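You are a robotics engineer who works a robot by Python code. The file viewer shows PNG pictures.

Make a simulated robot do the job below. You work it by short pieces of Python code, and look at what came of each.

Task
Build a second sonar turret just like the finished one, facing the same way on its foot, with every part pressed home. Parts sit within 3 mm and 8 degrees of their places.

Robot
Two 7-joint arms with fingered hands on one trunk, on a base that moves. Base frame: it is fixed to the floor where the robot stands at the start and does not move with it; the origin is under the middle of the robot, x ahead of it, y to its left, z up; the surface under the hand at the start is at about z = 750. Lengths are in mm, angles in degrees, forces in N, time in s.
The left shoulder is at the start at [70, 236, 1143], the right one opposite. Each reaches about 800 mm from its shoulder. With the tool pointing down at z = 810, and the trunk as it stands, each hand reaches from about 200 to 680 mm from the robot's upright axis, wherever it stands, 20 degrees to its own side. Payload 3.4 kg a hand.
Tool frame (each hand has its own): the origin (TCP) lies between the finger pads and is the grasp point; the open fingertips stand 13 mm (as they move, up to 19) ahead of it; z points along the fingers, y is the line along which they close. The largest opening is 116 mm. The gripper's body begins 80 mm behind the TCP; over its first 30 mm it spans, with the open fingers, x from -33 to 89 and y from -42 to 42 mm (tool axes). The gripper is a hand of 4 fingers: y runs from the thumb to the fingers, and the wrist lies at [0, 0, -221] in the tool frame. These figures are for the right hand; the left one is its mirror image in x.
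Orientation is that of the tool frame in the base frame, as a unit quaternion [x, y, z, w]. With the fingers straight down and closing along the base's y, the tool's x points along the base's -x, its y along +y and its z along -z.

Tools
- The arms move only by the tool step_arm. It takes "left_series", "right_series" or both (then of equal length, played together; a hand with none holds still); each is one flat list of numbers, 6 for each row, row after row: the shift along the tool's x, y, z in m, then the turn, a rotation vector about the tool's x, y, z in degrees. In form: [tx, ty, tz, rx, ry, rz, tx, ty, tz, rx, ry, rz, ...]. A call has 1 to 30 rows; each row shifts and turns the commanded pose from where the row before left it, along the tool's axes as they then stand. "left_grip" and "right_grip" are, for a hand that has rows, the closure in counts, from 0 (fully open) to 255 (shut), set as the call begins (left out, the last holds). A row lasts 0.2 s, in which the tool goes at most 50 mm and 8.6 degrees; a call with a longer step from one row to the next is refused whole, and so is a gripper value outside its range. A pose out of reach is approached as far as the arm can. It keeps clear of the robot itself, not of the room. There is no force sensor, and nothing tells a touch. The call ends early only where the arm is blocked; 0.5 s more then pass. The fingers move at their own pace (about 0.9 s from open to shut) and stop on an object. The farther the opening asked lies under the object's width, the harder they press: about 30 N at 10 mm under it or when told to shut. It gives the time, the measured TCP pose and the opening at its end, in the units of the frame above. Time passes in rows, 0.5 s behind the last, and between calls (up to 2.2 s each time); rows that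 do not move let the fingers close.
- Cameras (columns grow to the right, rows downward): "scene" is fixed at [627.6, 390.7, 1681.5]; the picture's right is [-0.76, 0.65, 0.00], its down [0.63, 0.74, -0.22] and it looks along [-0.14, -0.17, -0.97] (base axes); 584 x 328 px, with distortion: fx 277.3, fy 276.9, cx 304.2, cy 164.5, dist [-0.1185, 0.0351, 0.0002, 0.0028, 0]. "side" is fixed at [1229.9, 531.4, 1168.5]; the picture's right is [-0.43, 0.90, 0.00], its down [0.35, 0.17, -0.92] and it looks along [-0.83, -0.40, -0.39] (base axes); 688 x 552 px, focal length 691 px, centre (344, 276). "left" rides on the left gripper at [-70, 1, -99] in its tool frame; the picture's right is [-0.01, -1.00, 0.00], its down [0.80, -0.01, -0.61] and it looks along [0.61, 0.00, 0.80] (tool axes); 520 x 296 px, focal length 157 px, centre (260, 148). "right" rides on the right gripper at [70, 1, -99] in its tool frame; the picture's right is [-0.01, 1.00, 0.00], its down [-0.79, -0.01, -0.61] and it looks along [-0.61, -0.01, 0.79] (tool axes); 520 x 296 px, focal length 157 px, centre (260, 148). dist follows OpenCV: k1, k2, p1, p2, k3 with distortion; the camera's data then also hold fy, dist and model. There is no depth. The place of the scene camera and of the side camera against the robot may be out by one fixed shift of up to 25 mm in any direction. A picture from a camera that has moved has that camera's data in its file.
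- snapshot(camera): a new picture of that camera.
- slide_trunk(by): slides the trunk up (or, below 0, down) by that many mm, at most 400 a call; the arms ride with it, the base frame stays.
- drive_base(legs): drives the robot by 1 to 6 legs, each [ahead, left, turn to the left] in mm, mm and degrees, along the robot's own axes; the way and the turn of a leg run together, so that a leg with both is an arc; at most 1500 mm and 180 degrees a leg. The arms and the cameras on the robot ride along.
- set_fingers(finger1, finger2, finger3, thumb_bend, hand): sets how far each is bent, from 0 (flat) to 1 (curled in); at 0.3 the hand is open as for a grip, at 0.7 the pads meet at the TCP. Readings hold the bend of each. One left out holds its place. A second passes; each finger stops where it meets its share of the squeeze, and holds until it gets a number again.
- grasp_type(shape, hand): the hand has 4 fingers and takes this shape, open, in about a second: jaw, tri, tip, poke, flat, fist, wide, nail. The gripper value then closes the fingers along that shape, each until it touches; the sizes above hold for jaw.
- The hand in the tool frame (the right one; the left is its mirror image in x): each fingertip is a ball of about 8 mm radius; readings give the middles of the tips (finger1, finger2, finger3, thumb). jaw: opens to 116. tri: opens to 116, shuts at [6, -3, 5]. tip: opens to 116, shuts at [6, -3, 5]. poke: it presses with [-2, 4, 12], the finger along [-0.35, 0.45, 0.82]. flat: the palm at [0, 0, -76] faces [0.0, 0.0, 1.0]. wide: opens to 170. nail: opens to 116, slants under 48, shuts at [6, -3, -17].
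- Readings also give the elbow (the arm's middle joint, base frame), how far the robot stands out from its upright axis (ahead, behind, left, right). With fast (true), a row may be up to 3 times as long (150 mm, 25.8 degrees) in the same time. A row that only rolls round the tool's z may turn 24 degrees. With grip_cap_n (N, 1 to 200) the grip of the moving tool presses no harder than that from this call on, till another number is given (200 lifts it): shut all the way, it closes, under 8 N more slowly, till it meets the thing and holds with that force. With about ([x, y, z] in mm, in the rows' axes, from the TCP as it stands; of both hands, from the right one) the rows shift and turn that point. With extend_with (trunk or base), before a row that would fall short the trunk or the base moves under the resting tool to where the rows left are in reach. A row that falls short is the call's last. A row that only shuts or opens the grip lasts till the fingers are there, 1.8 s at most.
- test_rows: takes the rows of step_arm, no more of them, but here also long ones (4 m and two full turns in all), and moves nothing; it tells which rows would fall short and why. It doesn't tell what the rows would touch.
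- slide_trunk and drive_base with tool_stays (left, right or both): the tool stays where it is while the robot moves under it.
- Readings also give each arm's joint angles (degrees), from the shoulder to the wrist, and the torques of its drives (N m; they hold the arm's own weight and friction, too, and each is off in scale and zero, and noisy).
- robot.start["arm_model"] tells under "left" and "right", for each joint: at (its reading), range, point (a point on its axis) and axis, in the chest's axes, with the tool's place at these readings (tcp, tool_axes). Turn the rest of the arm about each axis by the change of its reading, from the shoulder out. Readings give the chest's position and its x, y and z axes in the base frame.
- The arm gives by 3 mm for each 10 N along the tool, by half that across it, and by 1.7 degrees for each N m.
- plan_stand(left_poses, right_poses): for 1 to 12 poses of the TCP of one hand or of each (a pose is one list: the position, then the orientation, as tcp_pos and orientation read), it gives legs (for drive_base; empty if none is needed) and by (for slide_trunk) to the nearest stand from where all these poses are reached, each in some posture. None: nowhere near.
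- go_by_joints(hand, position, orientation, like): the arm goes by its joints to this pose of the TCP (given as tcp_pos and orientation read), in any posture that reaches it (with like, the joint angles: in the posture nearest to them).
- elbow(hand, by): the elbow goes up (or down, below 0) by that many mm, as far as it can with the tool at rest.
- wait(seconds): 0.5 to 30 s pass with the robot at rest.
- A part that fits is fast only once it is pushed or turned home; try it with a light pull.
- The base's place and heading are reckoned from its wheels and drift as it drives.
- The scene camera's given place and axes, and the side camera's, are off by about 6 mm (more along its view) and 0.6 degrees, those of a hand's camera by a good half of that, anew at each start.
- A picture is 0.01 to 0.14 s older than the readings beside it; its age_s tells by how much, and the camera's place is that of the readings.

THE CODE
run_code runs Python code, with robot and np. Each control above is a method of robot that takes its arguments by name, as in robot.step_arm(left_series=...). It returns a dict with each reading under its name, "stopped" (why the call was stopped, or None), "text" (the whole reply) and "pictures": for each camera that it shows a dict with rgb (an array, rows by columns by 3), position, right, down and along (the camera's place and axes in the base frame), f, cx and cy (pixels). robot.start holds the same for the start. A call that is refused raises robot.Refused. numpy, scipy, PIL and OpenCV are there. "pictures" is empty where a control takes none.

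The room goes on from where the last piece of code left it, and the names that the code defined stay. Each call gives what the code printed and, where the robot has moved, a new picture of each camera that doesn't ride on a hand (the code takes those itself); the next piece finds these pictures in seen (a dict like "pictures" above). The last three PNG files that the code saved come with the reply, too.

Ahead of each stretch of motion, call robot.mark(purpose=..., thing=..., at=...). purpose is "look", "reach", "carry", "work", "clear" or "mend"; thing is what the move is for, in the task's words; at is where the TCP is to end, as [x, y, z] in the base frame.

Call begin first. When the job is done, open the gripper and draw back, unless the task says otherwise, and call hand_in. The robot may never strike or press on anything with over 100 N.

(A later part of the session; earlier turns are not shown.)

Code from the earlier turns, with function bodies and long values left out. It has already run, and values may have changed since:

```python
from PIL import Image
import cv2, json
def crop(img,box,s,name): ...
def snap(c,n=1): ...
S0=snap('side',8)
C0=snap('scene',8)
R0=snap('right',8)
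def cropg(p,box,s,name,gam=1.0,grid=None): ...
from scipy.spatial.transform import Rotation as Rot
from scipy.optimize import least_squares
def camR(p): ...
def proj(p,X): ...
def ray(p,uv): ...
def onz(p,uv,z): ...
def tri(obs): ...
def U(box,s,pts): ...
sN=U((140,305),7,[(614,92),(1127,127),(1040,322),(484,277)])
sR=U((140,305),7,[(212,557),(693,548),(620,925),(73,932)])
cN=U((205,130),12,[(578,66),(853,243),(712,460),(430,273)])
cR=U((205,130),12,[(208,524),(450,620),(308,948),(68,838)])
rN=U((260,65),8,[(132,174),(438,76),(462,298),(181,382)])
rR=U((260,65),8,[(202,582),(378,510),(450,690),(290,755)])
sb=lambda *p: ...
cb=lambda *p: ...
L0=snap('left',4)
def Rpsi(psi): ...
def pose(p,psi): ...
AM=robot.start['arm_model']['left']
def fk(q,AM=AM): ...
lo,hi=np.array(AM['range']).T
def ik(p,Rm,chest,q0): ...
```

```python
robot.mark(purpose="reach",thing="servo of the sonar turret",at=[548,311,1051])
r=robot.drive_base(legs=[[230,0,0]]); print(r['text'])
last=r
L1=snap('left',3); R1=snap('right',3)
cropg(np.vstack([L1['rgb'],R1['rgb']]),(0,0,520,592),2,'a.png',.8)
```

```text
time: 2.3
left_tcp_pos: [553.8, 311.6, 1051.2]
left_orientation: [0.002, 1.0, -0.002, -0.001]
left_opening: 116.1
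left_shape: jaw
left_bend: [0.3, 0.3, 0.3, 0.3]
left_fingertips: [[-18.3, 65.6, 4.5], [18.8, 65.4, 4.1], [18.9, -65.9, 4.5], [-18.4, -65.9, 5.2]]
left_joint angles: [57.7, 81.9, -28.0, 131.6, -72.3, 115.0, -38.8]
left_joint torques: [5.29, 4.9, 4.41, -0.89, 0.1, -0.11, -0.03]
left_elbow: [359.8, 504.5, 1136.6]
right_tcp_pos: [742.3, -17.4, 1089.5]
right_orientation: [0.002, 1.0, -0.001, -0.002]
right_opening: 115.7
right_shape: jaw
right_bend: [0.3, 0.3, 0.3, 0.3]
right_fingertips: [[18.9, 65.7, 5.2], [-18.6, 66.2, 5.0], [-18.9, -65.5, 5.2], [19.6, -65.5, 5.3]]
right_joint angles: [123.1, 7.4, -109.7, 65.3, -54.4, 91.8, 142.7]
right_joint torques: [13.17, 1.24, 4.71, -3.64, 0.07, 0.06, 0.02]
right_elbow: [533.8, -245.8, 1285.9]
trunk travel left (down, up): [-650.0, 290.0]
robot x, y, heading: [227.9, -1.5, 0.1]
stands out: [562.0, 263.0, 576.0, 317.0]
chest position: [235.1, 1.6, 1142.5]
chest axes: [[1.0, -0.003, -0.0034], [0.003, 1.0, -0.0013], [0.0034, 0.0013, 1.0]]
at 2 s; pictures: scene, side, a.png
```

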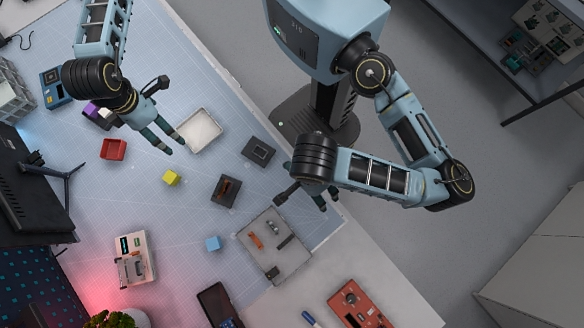

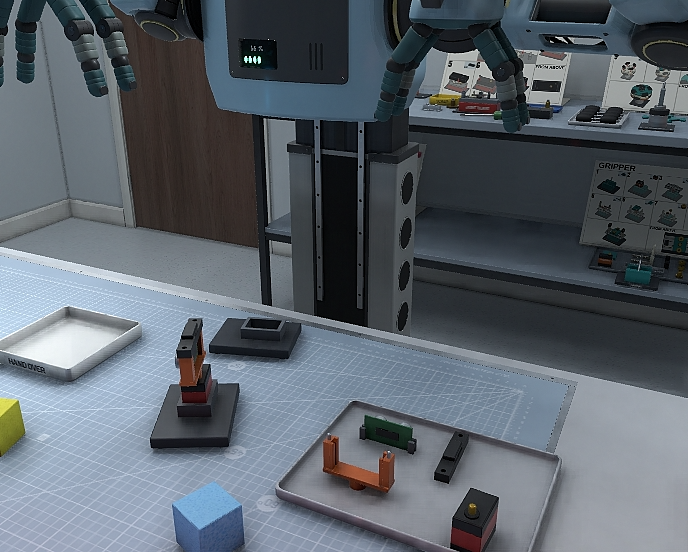

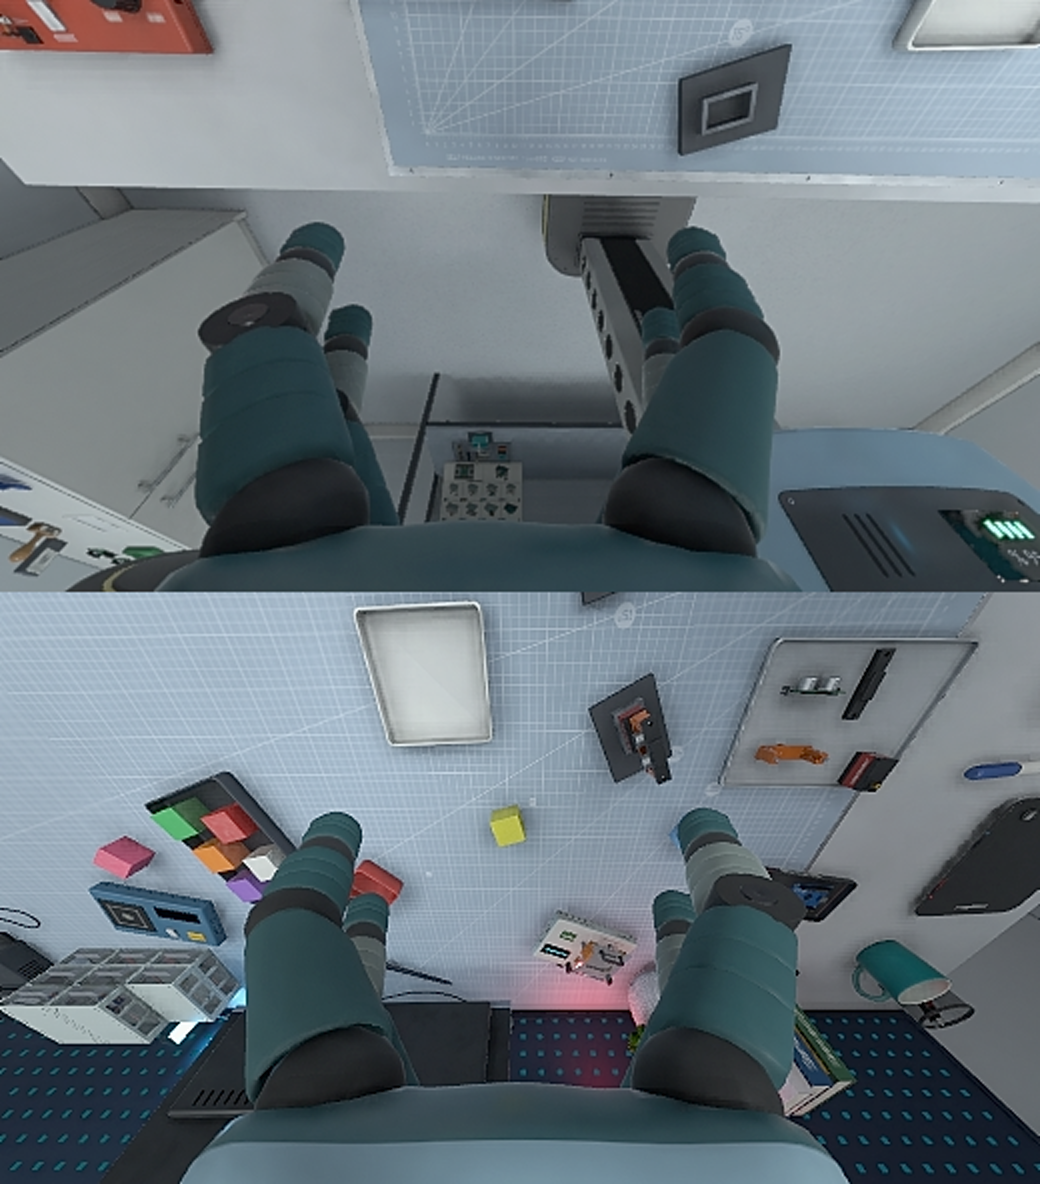

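```python
R1=snap('right',8)
cropg(R1,(285,35,345,105),12,'a.png',.7,10)
cropg(R1,(260,150,330,205),12,'b.png',1.0,10)
cropg(R1,(355,15,495,110),8,'c.png',.8,10)
```

```text
at 2 s; pictures: a.png, b.png, c.png
```

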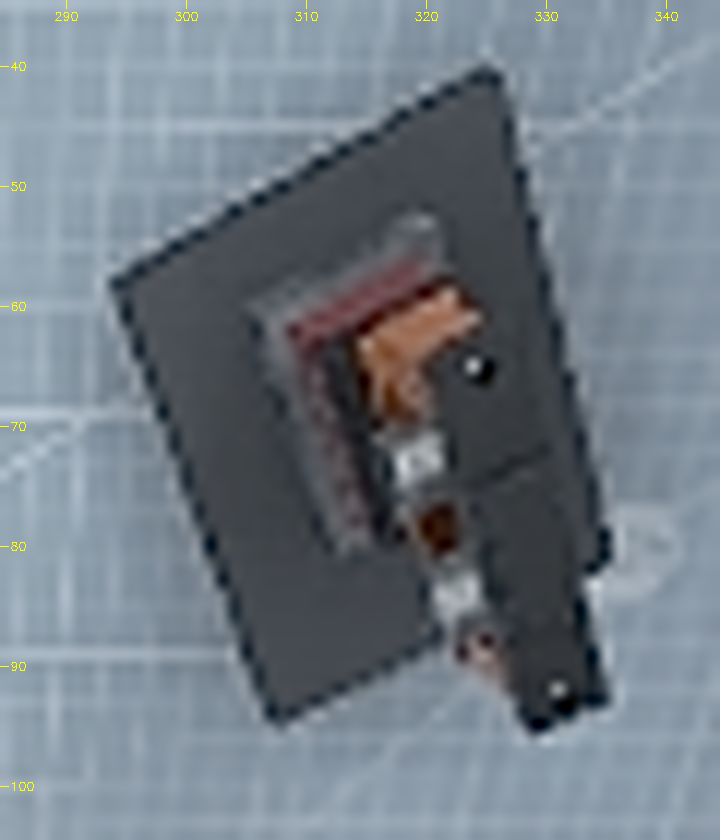

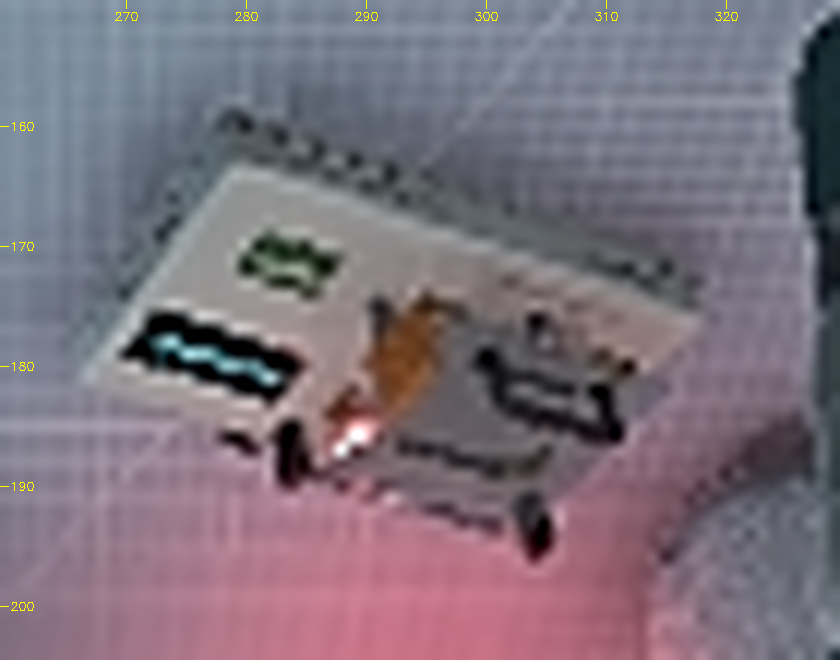

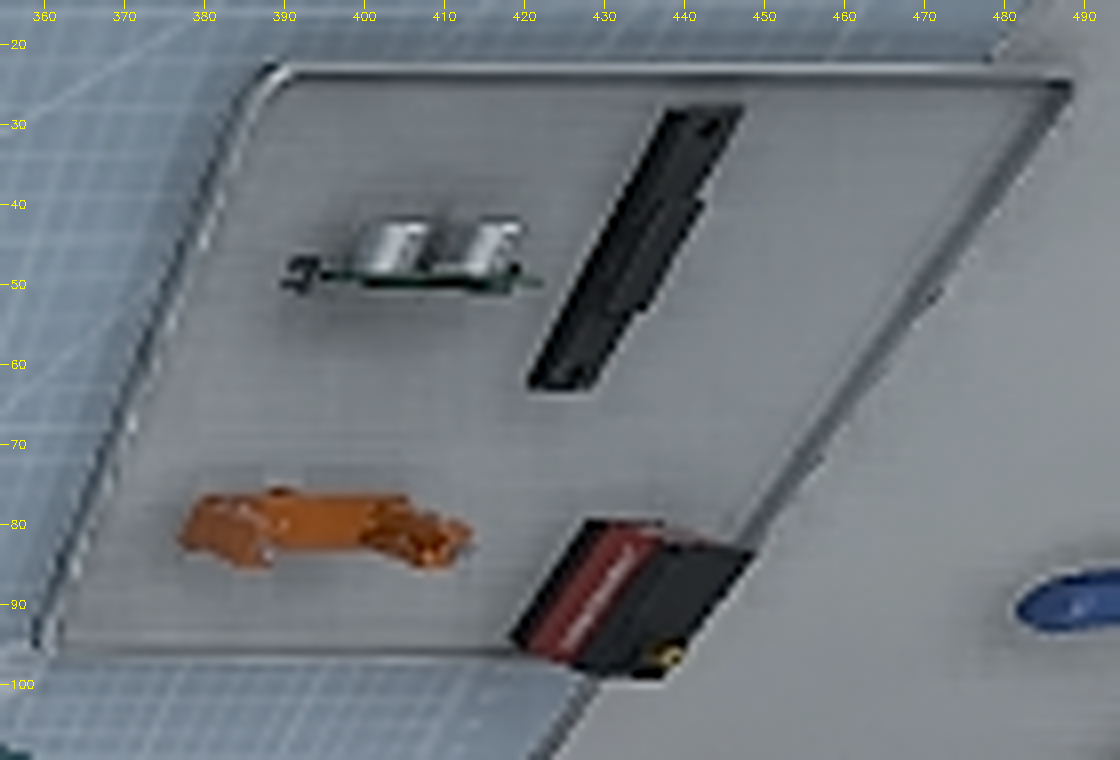

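```python
robot.mark(purpose="reach",thing="servo of the sonar turret",at=[795,428,780])
r=robot.grasp_type(shape='tri',hand='left'); last=r
def show(r):
    print('t',r['time'],'stop',r['stopped'],'pos',r['left_tcp_pos'],'psi/tilt',psit(r),'open',r['left_opening'],'bend',r['left_bend']); print('  tips',np.array(r['left_fingertips']).tolist()); print('  q',r['left_joint angles'],'tau',r['left_joint torques'],'chest',r['chest position'])
def Rof(r): return Rot.from_quat(r['left_orientation']).as_matrix()
def psit(r):
    R=Rof(r); return np.round([np.degrees(np.arctan2(-R[1,0],-R[0,0])),np.degrees(R[0,2]),np.degrees(R[1,2])],2)
show(r)
CMD={'p':np.array([553.,311.5,1051.3]),'R':Rpsi(0.15)}
def rows_for(poses,start=None):
    p,R=(CMD['p'],CMD['R']) if start is None else start; out=[]
    for p2,R2 in poses:
        out+=list(R.T@(np.array(p2)-p)/1000)+list(np.degrees(Rot.from_matrix(R.T@R2).as_rotvec())); p,R=np.array(p2,float),R2
    return [float(x) for x in out]
def path(wps,v=40,w=8,ease=True,start=None):
    # wps: list of (p,R); corner-rounded path, v mm and w deg per row at most
    from scipy.ndimage import gaussian_filter1d
    p0,R0_=(CMD['p'],CMD['R']) if start is None else start
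    P=[np.array(p0,float)]+[np.array(a,float) for a,b in wps]; Rs=[R0_]+[b for a,b in wps]
    rv=[Rot.from_matrix(Rs[i].T@Rs[i+1]).as_rotvec() for i in range(len(wps))]
    vs=np.broadcast_to(v,len(wps))
    T=np.r_[0,np.cumsum([max(np.linalg.norm(P[i+1]-P[i])/vs[i],np.degrees(np.linalg.norm(rv[i]))/w,1e-6) for i in range(len(wps))])]
    n=int(np.ceil(T[-1]+(1 if ease and T[-1]>1.5 else 0)))
    d=np.ones(n)
    if ease and n>2: d[0]=d[-1]=.5
    ts=np.cumsum(d)/d.sum()*T[-1]; out=[]
    for t in ts:
        i=min(np.searchsorted(T,t-1e-9)-1,len(wps)-1); i=max(i,0); s=min(1,(t-T[i])/(T[i+1]-T[i]))
        out.append((P[i]+s*(P[i+1]-P[i]),Rs[i]@Rot.from_rotvec(s*rv[i]).as_matrix()))
    return out
LOG=[]
def play(poses,grip=None,**k):
    global last
    kw=dict(left_series=rows_for(poses),**k)
    if grip is not None: kw['left_grip']=int(grip)
    r=robot.step_arm(**kw); last=r
    CMD['p'],CMD['R']=np.array(poses[-1][0],float),poses[-1][1]
    LOG.append((CMD['p'].copy(),CMD['R'].copy(),r)); show(r); print('  meas-cmd',np.array(r['left_tcp_pos'])-CMD['p'],np.degrees(Rot.from_matrix(Rof(r)@CMD['R'].T).as_rotvec()))
    if r['stopped']: print(r['text'])
    return r
def test(poses): print(len(poses),robot.test_rows(left_series=rows_for(poses))['text'])
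pp=path([((700,365,905),Rpsi(90)),((790,428,860),Rpsi(180))]); test(pp)
cropg(snap('left',2),(0,0,520,296),2,'a.png',.8)
```

```text
t 3.2 stop None pos [551.5, 310.8, 1051.6] psi/tilt [-0.23 -0.   -0.23] open 116.1 bend [0.3, 0.3, 0.3, 0.3]
  tips [[-18.3, 65.6, 4.5], [18.8, 65.4, 4.1], [18.9, -65.9, 4.5], [-18.4, -65.9, 5.2]]
  q [57.7, 82.0, -27.9, 131.7, -72.2, 115.0, -38.8] tau [4.86, 4.22, 4.1, -1.09, -0.05, 0.0, -0.06] chest [233.0, 1.9, 1142.7]
24 every row is in reach
left fingertips at the last pose, as now bent (base frame): [[769.0, 359.0, 855.0], [807.0, 359.0, 855.0], [808.0, 491.0, 855.0], [770.0, 491.0, 855.0]]
at 3 s; pictures: scene, side, a.png
```

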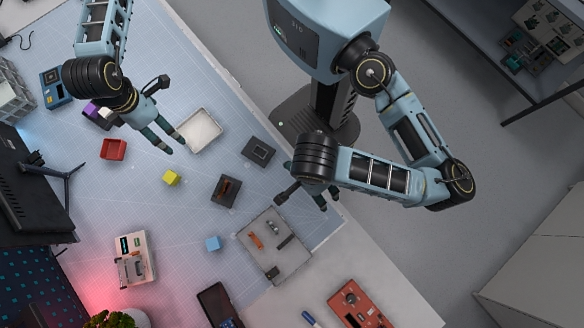

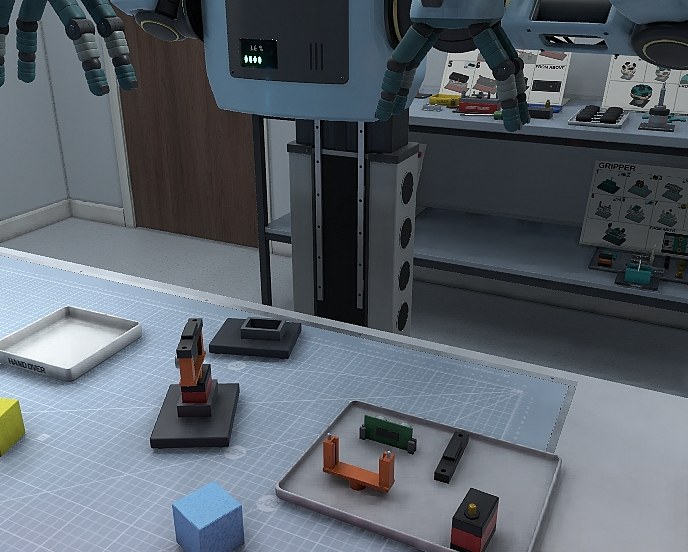

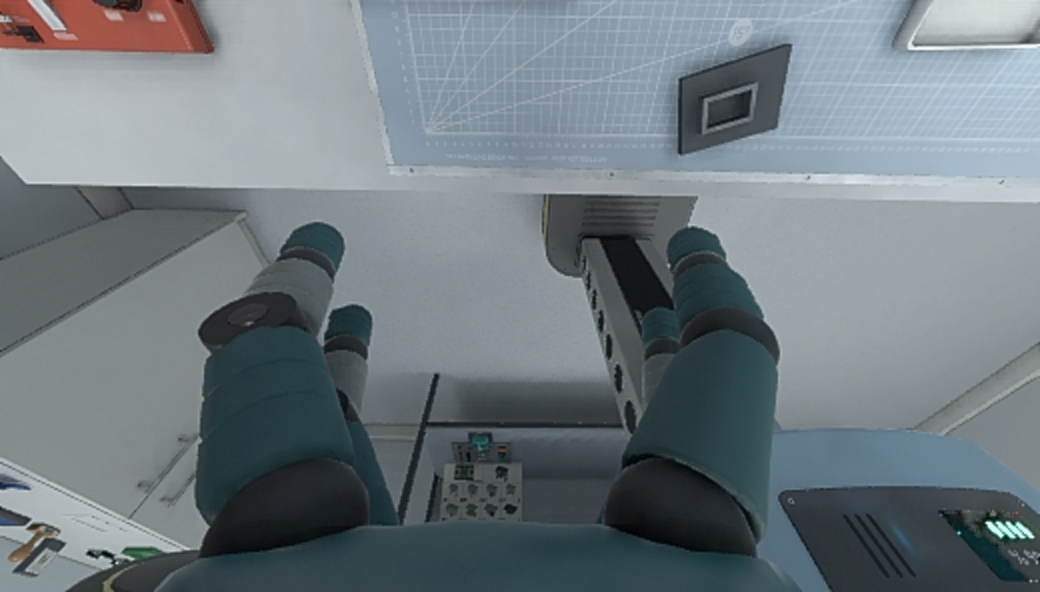

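```python
CMD={'p':np.array([552.3,311.2,1051.4]),'R':Rpsi(0.0)}
pp=path([((715,375,880),Rpsi(90))],w=8.5)
r=play(pp,grip=120)
L2=snap('left',6); S2=snap('side',4)
cropg(L2,(0,0,520,296),2.6,'a.png',.8,20)
```

```text
t 6.9 stop None pos [713.4, 372.7, 878.9] psi/tilt [89.76 -0.24 -0.08] open 60.5 bend [0.49, 0.49, 0.49, 0.49]
  tips [[-18.9, 38.2, 5.7], [18.9, 38.2, 4.6], [19.2, -37.9, 5.6], [-18.6, -38.8, 5.5]]
  q [48.2, 61.8, -43.4, 94.6, -107.8, 99.4, 23.5] tau [8.36, 6.1, 5.25, 1.17, 0.04, 0.1, -0.01] chest [234.5, 2.0, 1143.8]
  meas-cmd [-1.6 -2.3 -1.1] [-0.08  0.24 -0.24]
at 7 s; pictures: scene, side, a.png
```

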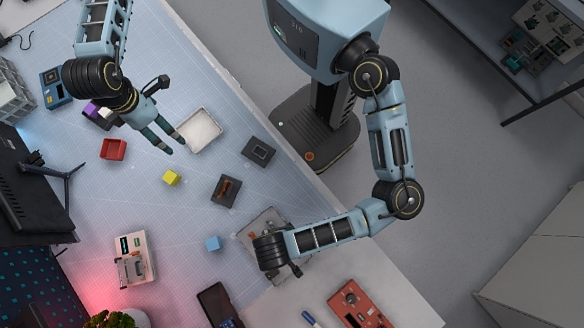

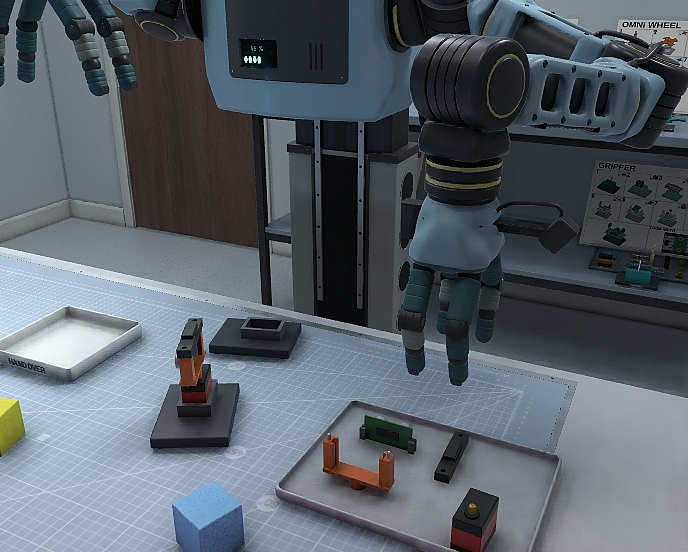

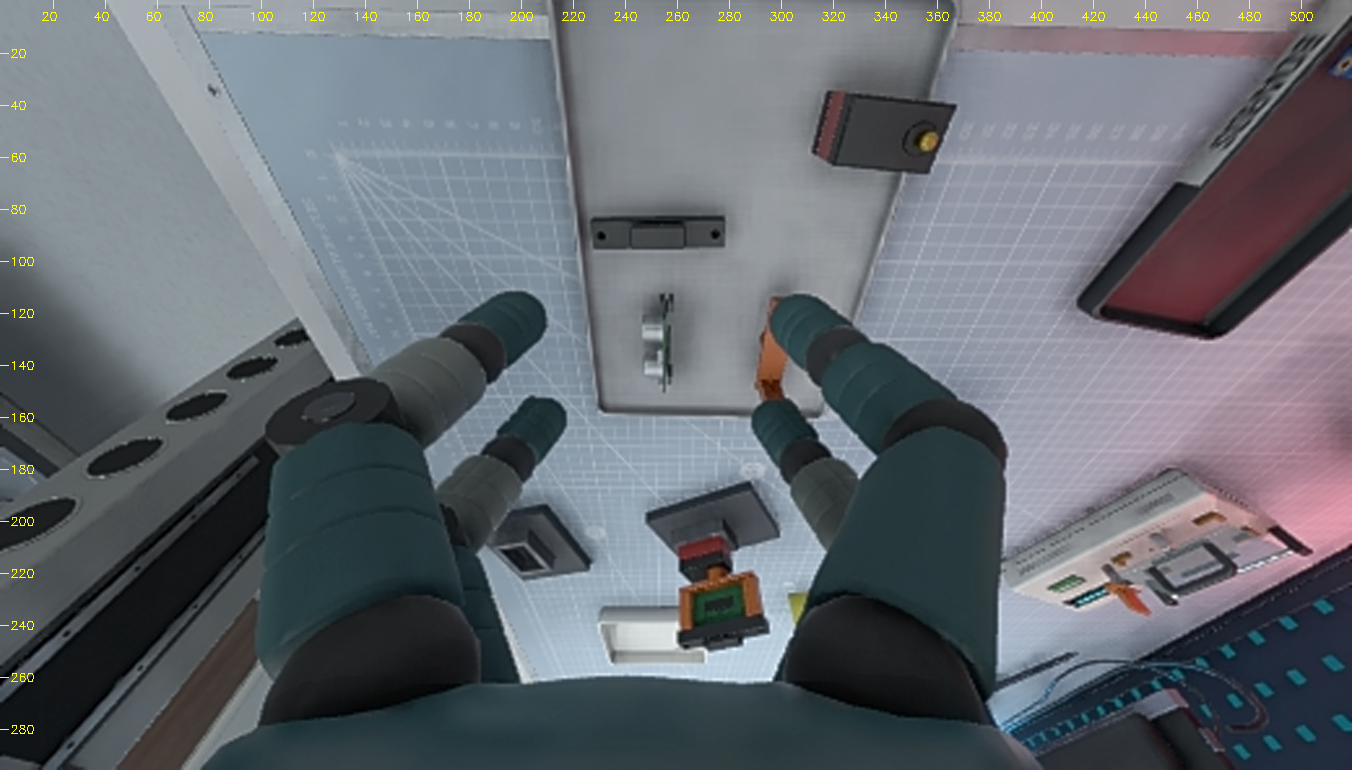

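```python
cropg(L2,(220,25,380,165),7,'a.png',.8,10)
cropg(L2,(180,175,310,260),9,'b.png',.7,10)
cropg(S2,(385,280,510,400),8,'c.png',.6,10)
```

```text
at 7 s; pictures: a.png, b.png, c.png
```

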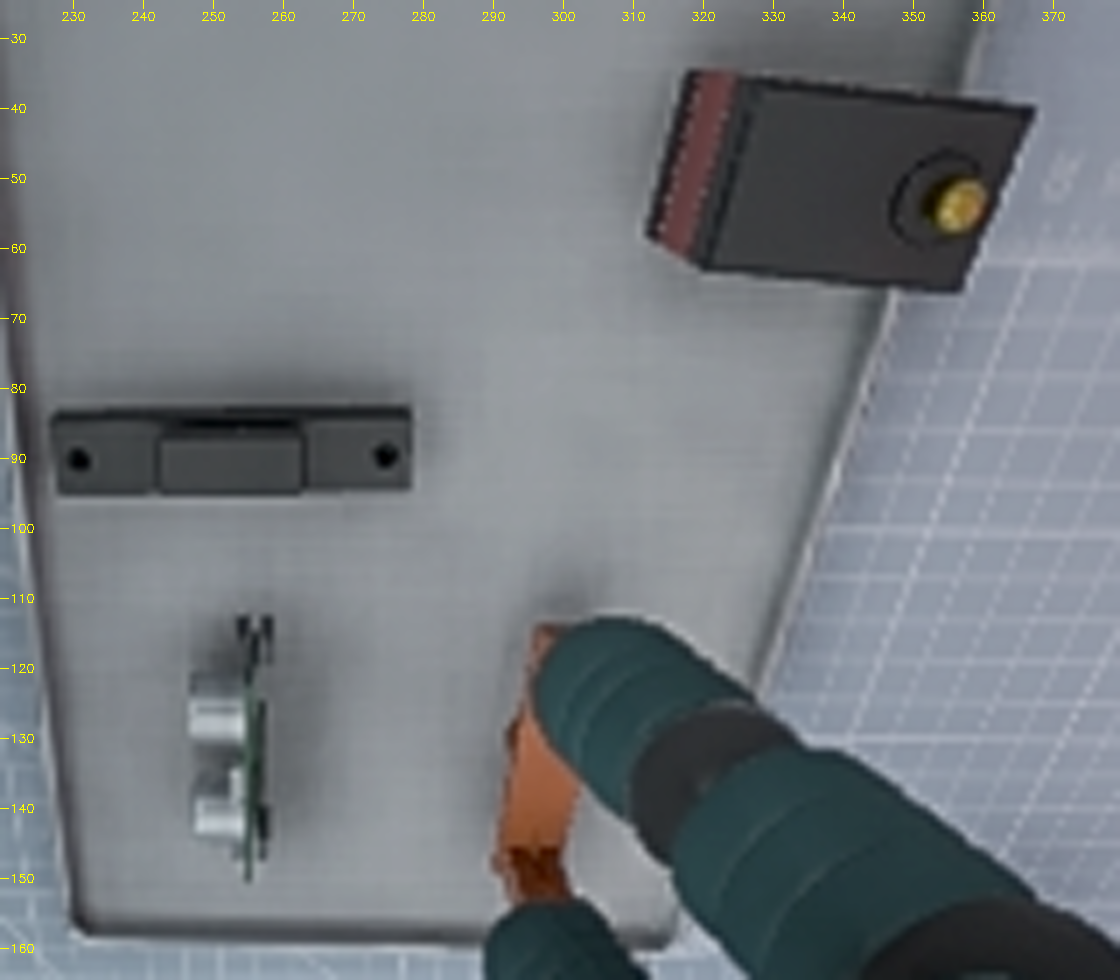

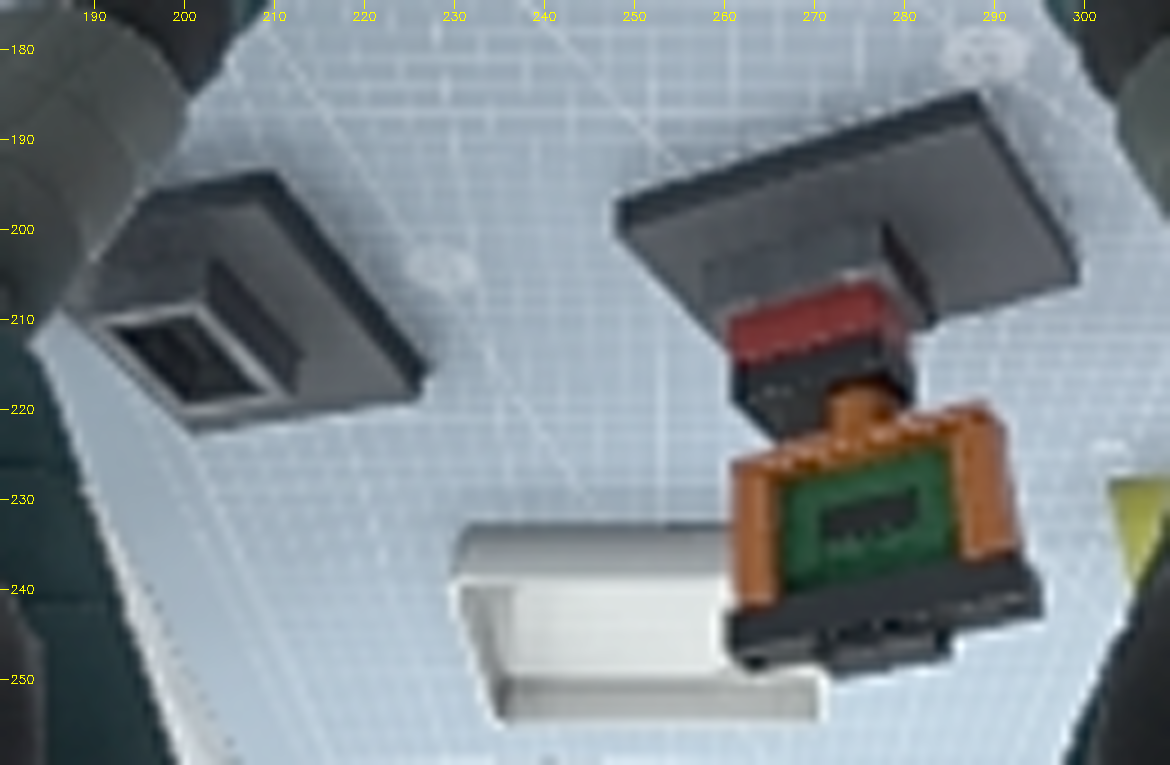

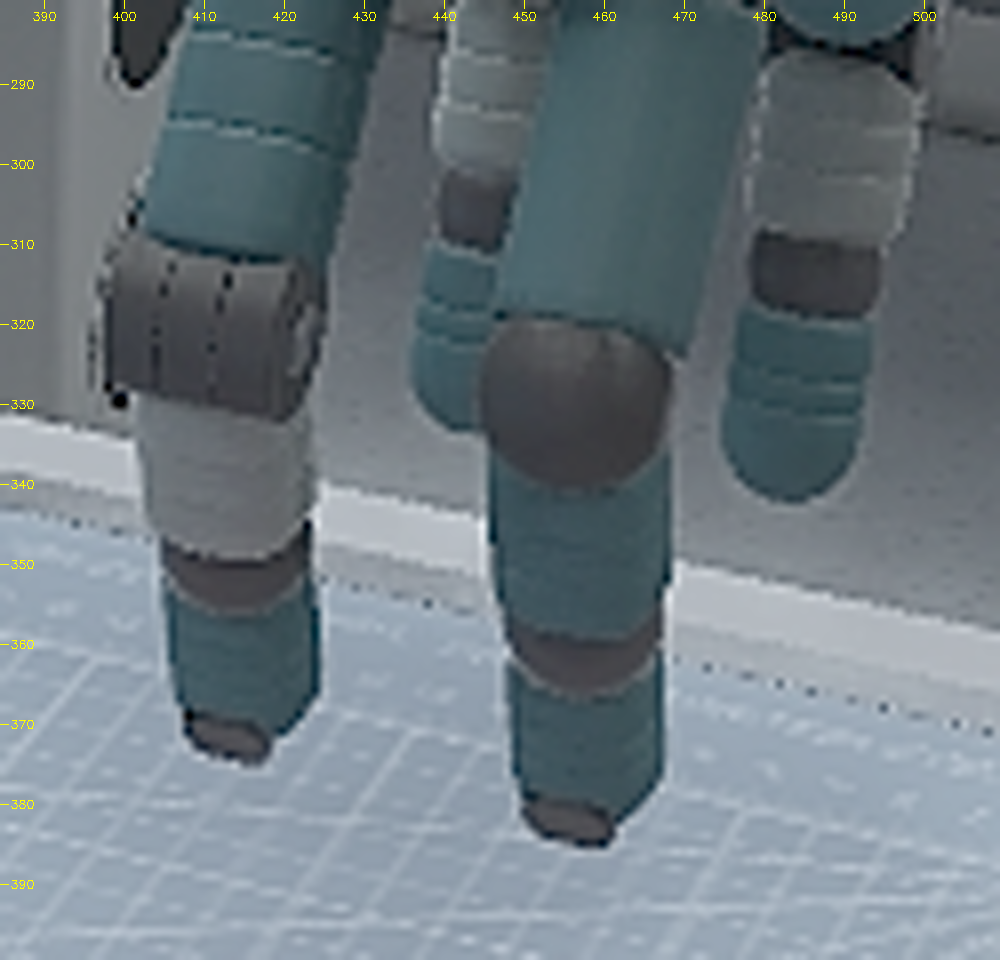

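```python
import time,os; print(os.cpu_count())
# ---------- parameters: name -> [value, prior mean, prior sigma]
PAR={}
def par(n,v,s): PAR[n]=[float(v),float(v),float(s)]
def val(): return {k:v[0] for k,v in PAR.items()}
for n,v in dict(Lf=100,Wf=75,hf=11,hf0=2,Lr=50,Wr=32,Li=42,Wi=24,hr=23,ox=10,Ls=40,Ws=23,Hs=36,osh=10,hb=1.5,rb=6.5,hsh=10,rsh=3,
   Lc=64,Wc=12,Hc=8,Lrib=26,Wrib=9,Hrib=3,pin=27,rhole=2,hh=10,rh=7,Lp=64,Wp=17,tp=3,Wpo=13,Lpo=62,Lpi=42,Hpo=26,hpin=6,rpin=1.7,
   Lb=45,Hb=22,tb=1.6,eye=12,reye=7.5,leye=10,zeye=11,zt=750,ztray=752,zsv=11,zbr=38).items(): par(n,v,5)
def body(n,x,y,z,a,sz=5):
    par(n+'x',x,30);par(n+'y',y,30);par(n+'z',z,sz);par(n+'a',a,30);par(n+'rx',0,1e-4);par(n+'ry',0,1e-4)
body('N',583,90,0,-74,1e-4);body('F',752,125,0,27,1e-4);body('sv',797,428,0,0,1e-4);body('cp',706,382,0,0,1e-4);body('br',772,318,0,96,1e-4);body('bd',708,312,0,90,3)
par('Fba',0,20)
for c,sp,sr in [('side',6,.6),('scene',6,.6),('left',3,.35),('right',3,.35)]:
    for i in 'xyz': par(c+'t'+i,0,sp); par(c+'r'+i,0,sr)
for i in 'xyz': par('com'+i,0,15)
PICS={}
def addpic(n,p,kind,sp=1.0,sr=.15):
    PICS[n]=dict(p=p,kind=kind)
    if kind in('left','right'):
        for i in 'xyz': par(n+'t'+i,0,sp); par(n+'r'+i,0,sr)
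addpic('S0',S0,'side');addpic('C0',C0,'scene');addpic('R0',R0,'right',3,.3);addpic('R1',R1,'right');addpic('L1',L1,'left');addpic('L2',L2,'left')
v3=lambda V,n:np.array([V[n+'x'],V[n+'y'],V[n+'z']])
rv=lambda d:Rot.from_rotvec(np.radians(d)).as_matrix()
def cam(n,V):
    I=PICS[n]; p=I['p']; k=I['kind']; M=camR(p).T; pos=np.array(p['position'],float)
    if k in('left','right'):
        pos=pos+v3(V,n+'t'); M=rv(v3(V,n+'r'))@M
    else: pos=pos+v3(V,'com')
    pos=pos+M@v3(V,k+'t'); M=M@rv(v3(V,k+'r'))
    q=dict(p); q.update(position=pos,right=M[:,0],down=M[:,1],along=M[:,2]); return q
def frame(b,V):
    def base(n,z): return rv([V[n+'rx'],V[n+'ry'],0])@rv([0,0,V[n+'a']]),v3(V,n)+[0,0,z]
    if b in('N','F'): return base(b,V['zt'])
    if b in('sv','cp','br','bd'): return base(b,V['ztray'])
    if b[0] in 'NF' and b[1:] in('sv','br','bd','cp') and b+'x' not in V:
        R,t=base(b[0],V['zt']); t=t+R@[-V['ox'],0,V['zsv']]
        if b[1:]=='sv': return R,t
        t=t+R@[V['osh'],0,V['zbr']]; R=R@rv([0,0,V[b[0]+'ba']])
        if b[1:]=='br': return R,t
        if b[1:]=='bd': return R,t+R@[0,0,V['hh']+V['tp']]
        return R,t+R@[0,0,V['hh']+V['tp']+V['Hpo']]
    return base(b,0)
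OBS=[]
def ob(pic,box,s,b,items,sig=.5):
    for expr,xy in items: OBS.append((pic,b,compile('('+expr+')','e','eval'),U(box,s,[xy])[0],sig,expr))
A=((140,305),7); B=((310,400),6)
pl=lambda sx,sy,z='hf':f'{sx}*Lf/2,{sy}*Wf/2,{z}'
ro=lambda sx,sy,z='hr':f'{sx}*Lr/2-ox,{sy}*Wr/2,{z}'
ri=lambda sx,sy,z='hr':f'{sx}*Li/2-ox,{sy}*Wi/2,{z}'
sv=lambda sx,sy,z='Hs':f'{sx}*Ls/2,{sy}*Ws/2,{z}'
cp=lambda sx,sy,z='Hc':f'{sx}*Lc/2,{sy}*Wc/2,{z}'
No=[(1,-1),(-1,-1),(-1,1),(1,1)]; Fo=[(-1,-1),(-1,1),(1,1),(1,-1)]
Z=lambda f,o,pts:[(f(*a),b) for a,b in zip(o,pts) if b]
ob('S0',*A,'N',Z(pl,No,[(614,92),(1127,127),(1040,322),(484,277)])+Z(ro,No,[(757,86),(1022,102),(980,186),(705,169)])+Z(ri,No,[(776,94),(994,108),(962,170),(737,156)])+[(ro(-1,1,'hf'),(982,251)),(ro(1,1,'hf'),(708,235)),(pl(1,1,'hf0'),(486,333)),(pl(-1,1,'hf0'),(1040,377))])
ob('S0',*A,'F',Z(pl,Fo,[(212,557),(693,548),(620,925),(73,932)])+Z(ro,Fo,[None,(541,521),(497,702),(259,707)])+[(ro(1,-1,'hf'),(266,784)),(ro(1,1,'hf'),(498,781)),(pl(1,-1,'hf0'),(77,1000)),(pl(1,1,'hf0'),(622,992))])
ob('S0',*A,'Fsv',[(sv(1,1),(452,546)),(sv(-1,1),(491,413))])
ob('S0',*A,'Fcp',Z(cp,Fo,[(341,93),(435,92),(358,314),(256,315)])+[('pin,0,Hc',(311,299)),('-pin,0,Hc',(382,106)),(cp(1,-1,0),(261,371)),(cp(1,1,0),(362,369))])
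ob('S0',*A,'Fbr',[('Lp/2,-Wp/2,hh',(279,569)),('Lp/2,Wp/2,hh',(398,567))])
ob('C0',(205,130),12,'N',Z(pl,No,[(578,66),(853,243),(712,460),(430,273)]));ob('C0',(205,130),12,'F',Z(pl,Fo,[(208,524),(450,620),(308,948),(68,838)]))
ob('R0',(260,65),8,'N',Z(pl,No,[(132,174),(438,76),(462,298),(181,382)]));ob('R0',(260,65),8,'F',Z(pl,Fo,[(202,582),(378,510),(450,690),(290,755)]))
ob('R1',(285,35),12,'F',Z(pl,Fo,[(108,287),(497,70),(612,560),(274,730)]));ob('R1',(285,35),12,'Fcp',[('-pin,0,Hc',(478,370)),('pin,0,Hc',(561,697))])
ob('L1',(0,0),2,'N',Z(pl,No,[(777,130),(681,155),(679,80),(791,45)]),.8)
ob('S0',*B,'sv',Z(sv,Fo,[(965,527),(1133,585),(1030,765),(857,706)])+[('osh,0,Hs+hsh',(975,631)),(sv(1,-1,0),(843,888))])
ob('S0',*B,'cp',[('pin,0,Hc',(800,424)),('-pin,0,Hc',(904,212)),(cp(1,-1),(746,434)),(cp(1,1),(834,457)),(cp(1,-1,0),(745,477)),(cp(1,1,0),(831,502)),('Lrib/2,-Wrib/2,Hc+Hrib',(799,331)),('Lrib/2,Wrib/2,Hc+Hrib',(868,349)),('-Lrib/2,Wrib/2,Hc+Hrib',(912,252))])
ob('S0',*B,'br',[('pin,0,hh+tp+Hpo+hpin',(473,309)),('-pin,0,hh+tp+Hpo+hpin',(114,201)),('-Lp/2,-Wp/2,hh',(79,428)),('Lp/2,-Wp/2,hh',(466,558)),('Lp/2,-Wp/2,hh+tp',(467,541)),('Lp/2,Wp/2,hh+tp',(509,479)),('-Lpo/2,-Wpo/2,hh+tp+Hpo',(79,246)),('Lpo/2,-Wpo/2,hh+tp+Hpo',(473,370)),('Lpo/2,Wpo/2,hh+tp+Hpo',(509,323)),('Lpi/2,-Wpo/2,hh+tp+Hpo',(416,352)),('-Lpi/2,Wpo/2,hh+tp+Hpo',(172,222)),('-Lpi/2,-Wpo/2,hh+tp+Hpo',(133,262)),('-Lpi/2,-Wpo/2,hh+tp',(136,420)),('Lpi/2,-Wpo/2,hh+tp',(415,514))])
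ob('S0',*B,'bd',[('-Lb/2,0,Hb',(330,91)),('Lb/2,0,Hb',(615,169))])
Cb=((230,200),11)
ob('C0',*Cb,'sv',Z(sv,Fo,[(497,730),(541,797),(435,884),(385,818)])+[('osh,0,Hs+hsh',(429,835))]); ob('C0',*Cb,'br',[('pin,0,hh+tp+Hpo+hpin',(335,532))])
La=((220,25),7)
ob('L2',*La,'sv',Z(sv,Fo,[(706,269),(752,78),(1036,107),(962,294)])+[('osh,0,Hs+hsh',(961,206)),(sv(-1,-1,0),(645,238)),(sv(-1,1,0),(688,70))])
ob('L2',*La,'cp',[('pin,0,Hc',(386,456)),('-pin,0,Hc',(79,460)),(cp(1,-1),(411,490)),(cp(-1,-1),(56,496)),(cp(1,1,0),(411,407)),(cp(-1,1,0),(53,411))])
ob('L2',*La,'bd',[('-Lb/2,0,Hb',(248,883)),('Lb/2,0,Hb',(250,686))],1)
ob('L2',*La,'br',[('Lp/2,Wp/2,hh',(533,624)),('-Lp/2,Wp/2,hh+tp',(494,865))],1)
Lb_=((180,175),9)
ob('L2',*Lb_,'F',[(pl(-1,1),(616,232)),(pl(1,1),(982,120)),(pl(1,-1),(1080,283))]); ob('L2',*Lb_,'N',[(pl(1,1),(418,400)),(pl(1,-1),(194,436))]+Z(ro,No,[(185,417),(92,316),(205,300),(294,400)]))
ob('R1',(355,15),8,'sv',[(sv(-1,1),(757,550)),(sv(1,1),(662,680)),(sv(1,-1,0),(508,640)),(sv(-1,-1,0),(587,520))],.7)
ob('R1',(355,15),8,'cp',[(cp(-1,1),(745,105)),(cp(-1,-1,0),(666,105)),(cp(1,1),(593,391))],.7)
def res_pts(V,obs=None):
    cs={};fs={};out=[]
    for pic,b,e,uv,sig,_ in (OBS if obs is None else obs):
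        if pic not in cs: cs[pic]=cam(pic,V)
        if b not in fs: fs[b]=frame(b,V)
        R,t=fs[b]; out.append((proj(cs[pic],R@np.array(eval(e,{},V),float)+t)[0]-uv)/sig)
    return np.array(out).ravel()
def solve(fun,names=None,it=20):
    names=[k for k in (names or PAR) if PAR[k][2]>1e-3]; V=val(); m=np.array([PAR[k][1] for k in names]); s=np.array([PAR[k][2] for k in names])
    def f(x):
        V.update(zip(names,x)); r=fun(V); r=np.sign(r)*np.sqrt(8*(np.sqrt(1+r*r/4)-1)); return np.r_[r,(x-m)/s]
    o=least_squares(f,[V[k] for k in names],max_nfev=it,x_scale=1.0)
    sd=np.sqrt(np.diag(np.linalg.inv(o.jac.T@o.jac)))
    for k,x in zip(names,o.x): PAR[k][0]=x
    return dict(zip(names,sd))
PAR['zt'][2]=3; PAR['hf0'][2]=.5
t0=time.time(); SD=solve(res_pts); V=val(); r_=res_pts(V).reshape(-1,2); print(time.time()-t0,np.sqrt((r_**2).mean()))
for o,e in zip(OBS,r_):
    if abs(e).max()>2: print(o[0],o[1],o[5],e)
def pv(ks=None): print('; '.join(f'{k} {PAR[k][0]:.1f}±{SD.get(k,0):.1f}' for k in (ks or SD) if ks or SD[k]<4.9))
pv()
```

```text
2
23.068719148635864 0.6599647486810112
R0 F -1*Lf/2,-1*Wf/2,hf [-0.02  2.  ]
L1 N -1*Lf/2,1*Wf/2,hf [2.03 0.27]
S0 sv 1*Ls/2,-1*Ws/2,0 [-0.38  6.18]
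Lf 98.9±0.6; Wf 75.0±0.5; hf 13.0±0.6; hf0 2.0±0.5; Lr 49.4±0.5; Wr 33.4±0.4; Li 40.6±0.7; Wi 24.6±1.2; hr 26.9±0.6; ox 9.9±0.3; Ls 39.0±0.4; Ws 23.3±0.3; Hs 34.1±0.5; osh 10.0±0.4; hsh 9.4±0.5; Lc 68.3±0.6; Wc 13.5±0.3; Hc 8.0±0.3; Lrib 26.4±0.9; Wrib 10.7±0.6; Hrib 4.3±0.4; pin 29.0±0.3; hh 6.8±0.9; Lp 63.9±0.6; Wp 15.5±0.5; tp 3.4±0.4; Wpo 11.9±0.5; Lpo 63.6±0.7; Lpi 45.6±0.5; Hpo 28.8±0.4; hpin 5.3±0.4; Lb 49.3±0.8; Hb 24.1±2.7; zt 752.2±2.0; ztray 756.8±2.1; zsv 15.2±0.9; zbr 38.5±0.9; Nx 585.6±1.7; Ny 85.4±1.9; Na -73.0±0.3; Fx 754.8±1.8; Fy 120.7±1.8; Fa 27.6±0.3; svx 801.9±1.8; svy 426.4±1.6; sva -4.1±0.4; cpx 709.6±1.6; cpy 379.8±1.5; cpa 1.4±0.4; brx 778.6±1.9; bry 314.3±1.6; bra 88.7±0.4; bdx 712.3±1.9; bdy 315.7±1.6; bdz 0.7±2.6; bda 89.7±1.2; Fba 0.2±0.3; siderx -0.1±0.1; sidety 3.6±4.7; sidery -0.2±0.2; sidetz 1.8±4.9; siderz -0.0±0.1; scenerx -0.2±0.4; scenery -0.0±0.4; scenetz -4.6±4.6; scenerz 0.2±0.2; lefttx 3.7±1.8; leftrx -0.2±0.2; leftty -3.9±1.8; leftry 0.1±0.2; lefttz 1.4±1.8; leftrz -0.1±0.2; righttx 1.6±2.4; rightrx 0.1±0.2; rightty 0.2±2.3; rightry -0.1±0.2; righttz 0.9±2.2; rightrz 0.1±0.2; R0tx 0.7±2.1; R0rx 0.1±0.2; R0ty 0.3±2.1; R0ry -0.1±0.2; R0tz 1.5±2.4; R0rz -0.0±0.2; R1tx -0.0±1.0; R1rx -0.0±0.1; R1ty 0.1±1.0; R1ry 0.0±0.1; R1tz -0.2±1.0; R1rz -0.0±0.1; L1tx -0.1±1.0; L1rx -0.1±0.1; L1ty -0.5±1.0; L1ry 0.0±0.1; L1tz 0.1±1.0; L1rz -0.0±0.1; L2tx -0.0±1.0; L2rx -0.0±0.1; L2ty 0.3±1.0; L2ry 0.1±0.1; L2tz -0.5±1.0; L2rz 0.0±0.1
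at 7 s; pictures: none, as the robot has not moved
```

```python
from scipy.ndimage import map_coordinates, gaussian_filter
OBS=[o for o in OBS if not(o[0]=='S0' and o[1]=='sv' and o[5].endswith(',0'))]
for n,v in dict(wsl=2.4,Lsl=50,Lch=22,Hch=7,tch=1.5,rt=8).items(): par(n,v,2)
par('Nba',0,20)
def kindof(b): return 'ft' if b in('N','F') else ('hand' if b.startswith('H') and b[1:] in PICS else b[-2:])
def prims(b,V):
    k=kindof(b); g=V.get; bx=lambda x0,x1,y0,y1,z0,z1:('box',np.array([x0,y0,z0]),np.array([x1,y1,z1]))
    cb=lambda L,W,z0,z1,x=0:bx(x-L/2,x+L/2,-W/2,W/2,z0,z1)
    if k=='ft': return [cb(g('Lf'),g('Wf'),g('hf0'),g('hf')),cb(g('Lr'),g('Wr'),g('hf'),g('hr'),-g('ox')),('rect',g('Li'),g('Wi'),g('hr'),-g('ox'))]
    if k=='sv': return [cb(g('Ls'),g('Ws'),0,g('Hs')),('cyl',g('osh'),g('rb'),g('Hs'),g('Hs')+g('hb')),('cyl',g('osh'),g('rsh'),g('Hs')+g('hb'),g('Hs')+g('hsh'))]
    if k=='cp': return [cb(g('Lc'),g('Wc'),0,g('Hc')),cb(g('Lrib'),g('Wrib'),g('Hc'),g('Hc')+g('Hrib')),('cir',g('pin'),g('rhole'),g('Hc')),('cir',-g('pin'),g('rhole'),g('Hc'))]
    if k=='br':
        z1=g('hh')+g('tp'); z2=z1+g('Hpo'); w=g('Wpo')/2
        return [('cyl',0,g('rh'),0,g('hh')),cb(g('Lp'),g('Wp'),g('hh'),z1),bx(g('Lpi')/2,g('Lpo')/2,-w,w,z1,z2),bx(-g('Lpo')/2,-g('Lpi')/2,-w,w,z1,z2),('cyl',g('pin'),g('rpin'),z2,z2+g('hpin')),('cyl',-g('pin'),g('rpin'),z2,z2+g('hpin'))]
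    if k=='bd':
        t=g('tb')/2
        return [cb(g('Lb'),g('tb'),0,g('Hb')),('cyy',g('eye'),g('reye'),t,t+g('leye'),g('zeye')),('cyy',-g('eye'),g('reye'),t,t+g('leye'),g('zeye'))]
PAR['Fba'][0]=0
EYE=1 # eyes toward the board's +y; the frame 'Fbd' is turned half round below
_frame=frame
def frame(b,V):
    R,t=_frame(b,V)
    if b in('Fbd','Nbd') and b+'x' not in V: R=R@rv([0,0,180])
    return R,t
def samples(b,V,C=None,step=2.0,N=None):
    # points on edges + tangents, part frame; the counts don't depend on V if N is given
    P=[];T=[];I=[];cnt=[]; it=iter(N) if N is not None else None
    def num(L):
        n=next(it) if it else max(2,int(L/step)); cnt.append(n); return n
    def seg(a,c,i):
        n=num(np.linalg.norm(c-a)); s=(np.arange(n)+.5)/n*.84+.08; P.append(a+s[:,None]*(c-a)); T.append(np.tile(c-a,(n,1))); I.append(np.full(n,i))
    def cir(c,r,e1,e2,i):
        n=num(max(16,6.3*r)); a=np.arange(n)/n*2*np.pi; co,si=np.cos(a)[:,None],np.sin(a)[:,None]; P.append(c+r*(co*e1+si*e2)); T.append(-si*e1+co*e2); I.append(np.full(n,i))
    E=np.eye(3)
    for i,p in enumerate(prims(b,V)):
        if p[0]=='box':
            for ax in range(3):
                o=[j for j in range(3) if j!=ax]
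                for s1 in(1,2):
                    for s2 in(1,2):
                        a=p[1].astype(float).copy(); a[o[0]]=p[s1][o[0]]; a[o[1]]=p[s2][o[1]]; c=a.copy(); c[ax]=p[2][ax]; seg(a,c,i)
        elif p[0]=='rect':
            cs=[np.array([p[4]+sx*p[1]/2,sy*p[2]/2,p[3]]) for sx,sy in Fo]
            for j in range(4): seg(cs[j],cs[(j+1)%4],i)
        elif p[0]=='cir': cir(np.array([p[1],0,p[3]]),p[2],E[0],E[1],i)
        else:
            if p[0]=='cyl': a=np.array([p[1],0,p[3]]);c=np.array([p[1],0,p[4]]);e2=E[1];axv=E[2]
            else: a=np.array([p[1],p[3],p[5]]);c=np.array([p[1],p[4],p[5]]);e2=E[2];axv=E[1]
            cir(a,p[2],E[0],e2,i);cir(c,p[2],E[0],e2,i)
            s=np.cross(axv,C-a); s/=np.linalg.norm(s); seg(a+p[2]*s,c+p[2]*s,i); seg(a-p[2]*s,c-p[2]*s,i)
    return np.vstack(P),np.vstack(T),np.concatenate(I),cnt
def hidden(X,C,bodies,V):
    h=np.zeros(len(X),bool); d=C-X; d/=np.linalg.norm(d,axis=1)[:,None]
    ts=np.r_[np.arange(.3,12,.3),np.arange(12,130,.8)]
    for b in bodies:
        R,t=frame(b,V); Q=((X[:,None]+ts[None,:,None]*d[:,None])-t)@R; e=.04
        for p in prims(b,V):
            if p[0]=='box': h|=((Q>p[1]+e)&(Q<p[2]-e)).all(2).any(1)
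            elif p[0]=='cyl': h|=((np.hypot(Q[...,0]-p[1],Q[...,1])<p[2]-e)&(Q[...,2]>p[3])&(Q[...,2]<p[4]-e)).any(1)
            elif p[0]=='cyy': h|=((np.hypot(Q[...,0]-p[1],Q[...,2]-p[5])<p[2]-e)&(Q[...,1]>p[3]+e)&(Q[...,1]<p[4]-e)).any(1)
    return h
def overlay(pic,bodies,box,s,name,gam=.7,extra=None,V=None):
    V=V or val(); q=cam(pic,V); im=cropg(PICS[pic]['p'],box,s,None,gam,10)
    for b in bodies:
        R,t=frame(b,V); P,T,I,_=samples(b,V,R.T@(q['position']-t),step=1.2); X=P@R.T+t; X=X[~hidden(X,q['position'],bodies,V)]
        for u in proj(q,X): cv2.circle(im,(int((u[0]-box[0])*s),int((u[1]-box[1])*s)),1,(0,255,0) if b[-2:]!='bd' else (255,0,255),-1)
    if extra is not None:
        for u in proj(q,extra): cv2.circle(im,(int((u[0]-box[0])*s),int((u[1]-box[1])*s)),1,(255,255,0),-1)
    if name: Image.fromarray(im).save(name)
    return im
def toolframe(pic,V):
    r=PICS[pic]['r']; return rv(v3(V,pic+'r'))@Rof(r),np.array(r['left_tcp_pos'])+v3(V,pic+'t')
def tipcircles(pic,C,V,n=36):
    R,t=toolframe(pic,V); out=[]
    for tp in PICS[pic]['r']['left_fingertips']:
        c=R@np.array(tp)+t; d=c-C; D=np.linalg.norm(d); d/=D; e1=np.cross(d,R[:,2]); e1/=np.linalg.norm(e1); e2=np.cross(e1,d)
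        a=np.arange(n)/n*2*np.pi; rr=V['rt']; out.append(c-d*rr*rr/D+rr*np.sqrt(1-rr*rr/D/D)*(np.cos(a)[:,None]*e1+np.sin(a)[:,None]*e2))
    return np.array(out)
PICS['L2']['r']=last
V=val()
overlay('L2',[],(175,100,335,190),8,'a.png',extra=tipcircles('L2',cam('L2',V)['position'],V).reshape(-1,3))
overlay('S0',['sv','cp','br','bd'],(310,400,510,552),6,'b.png')
overlay('S0',['N','F','Fsv','Fbr','Fbd','Fcp'],(140,305,310,455),7,'c.png')
```

```text
at 7 s; pictures: a.png, b.png, c.png
```

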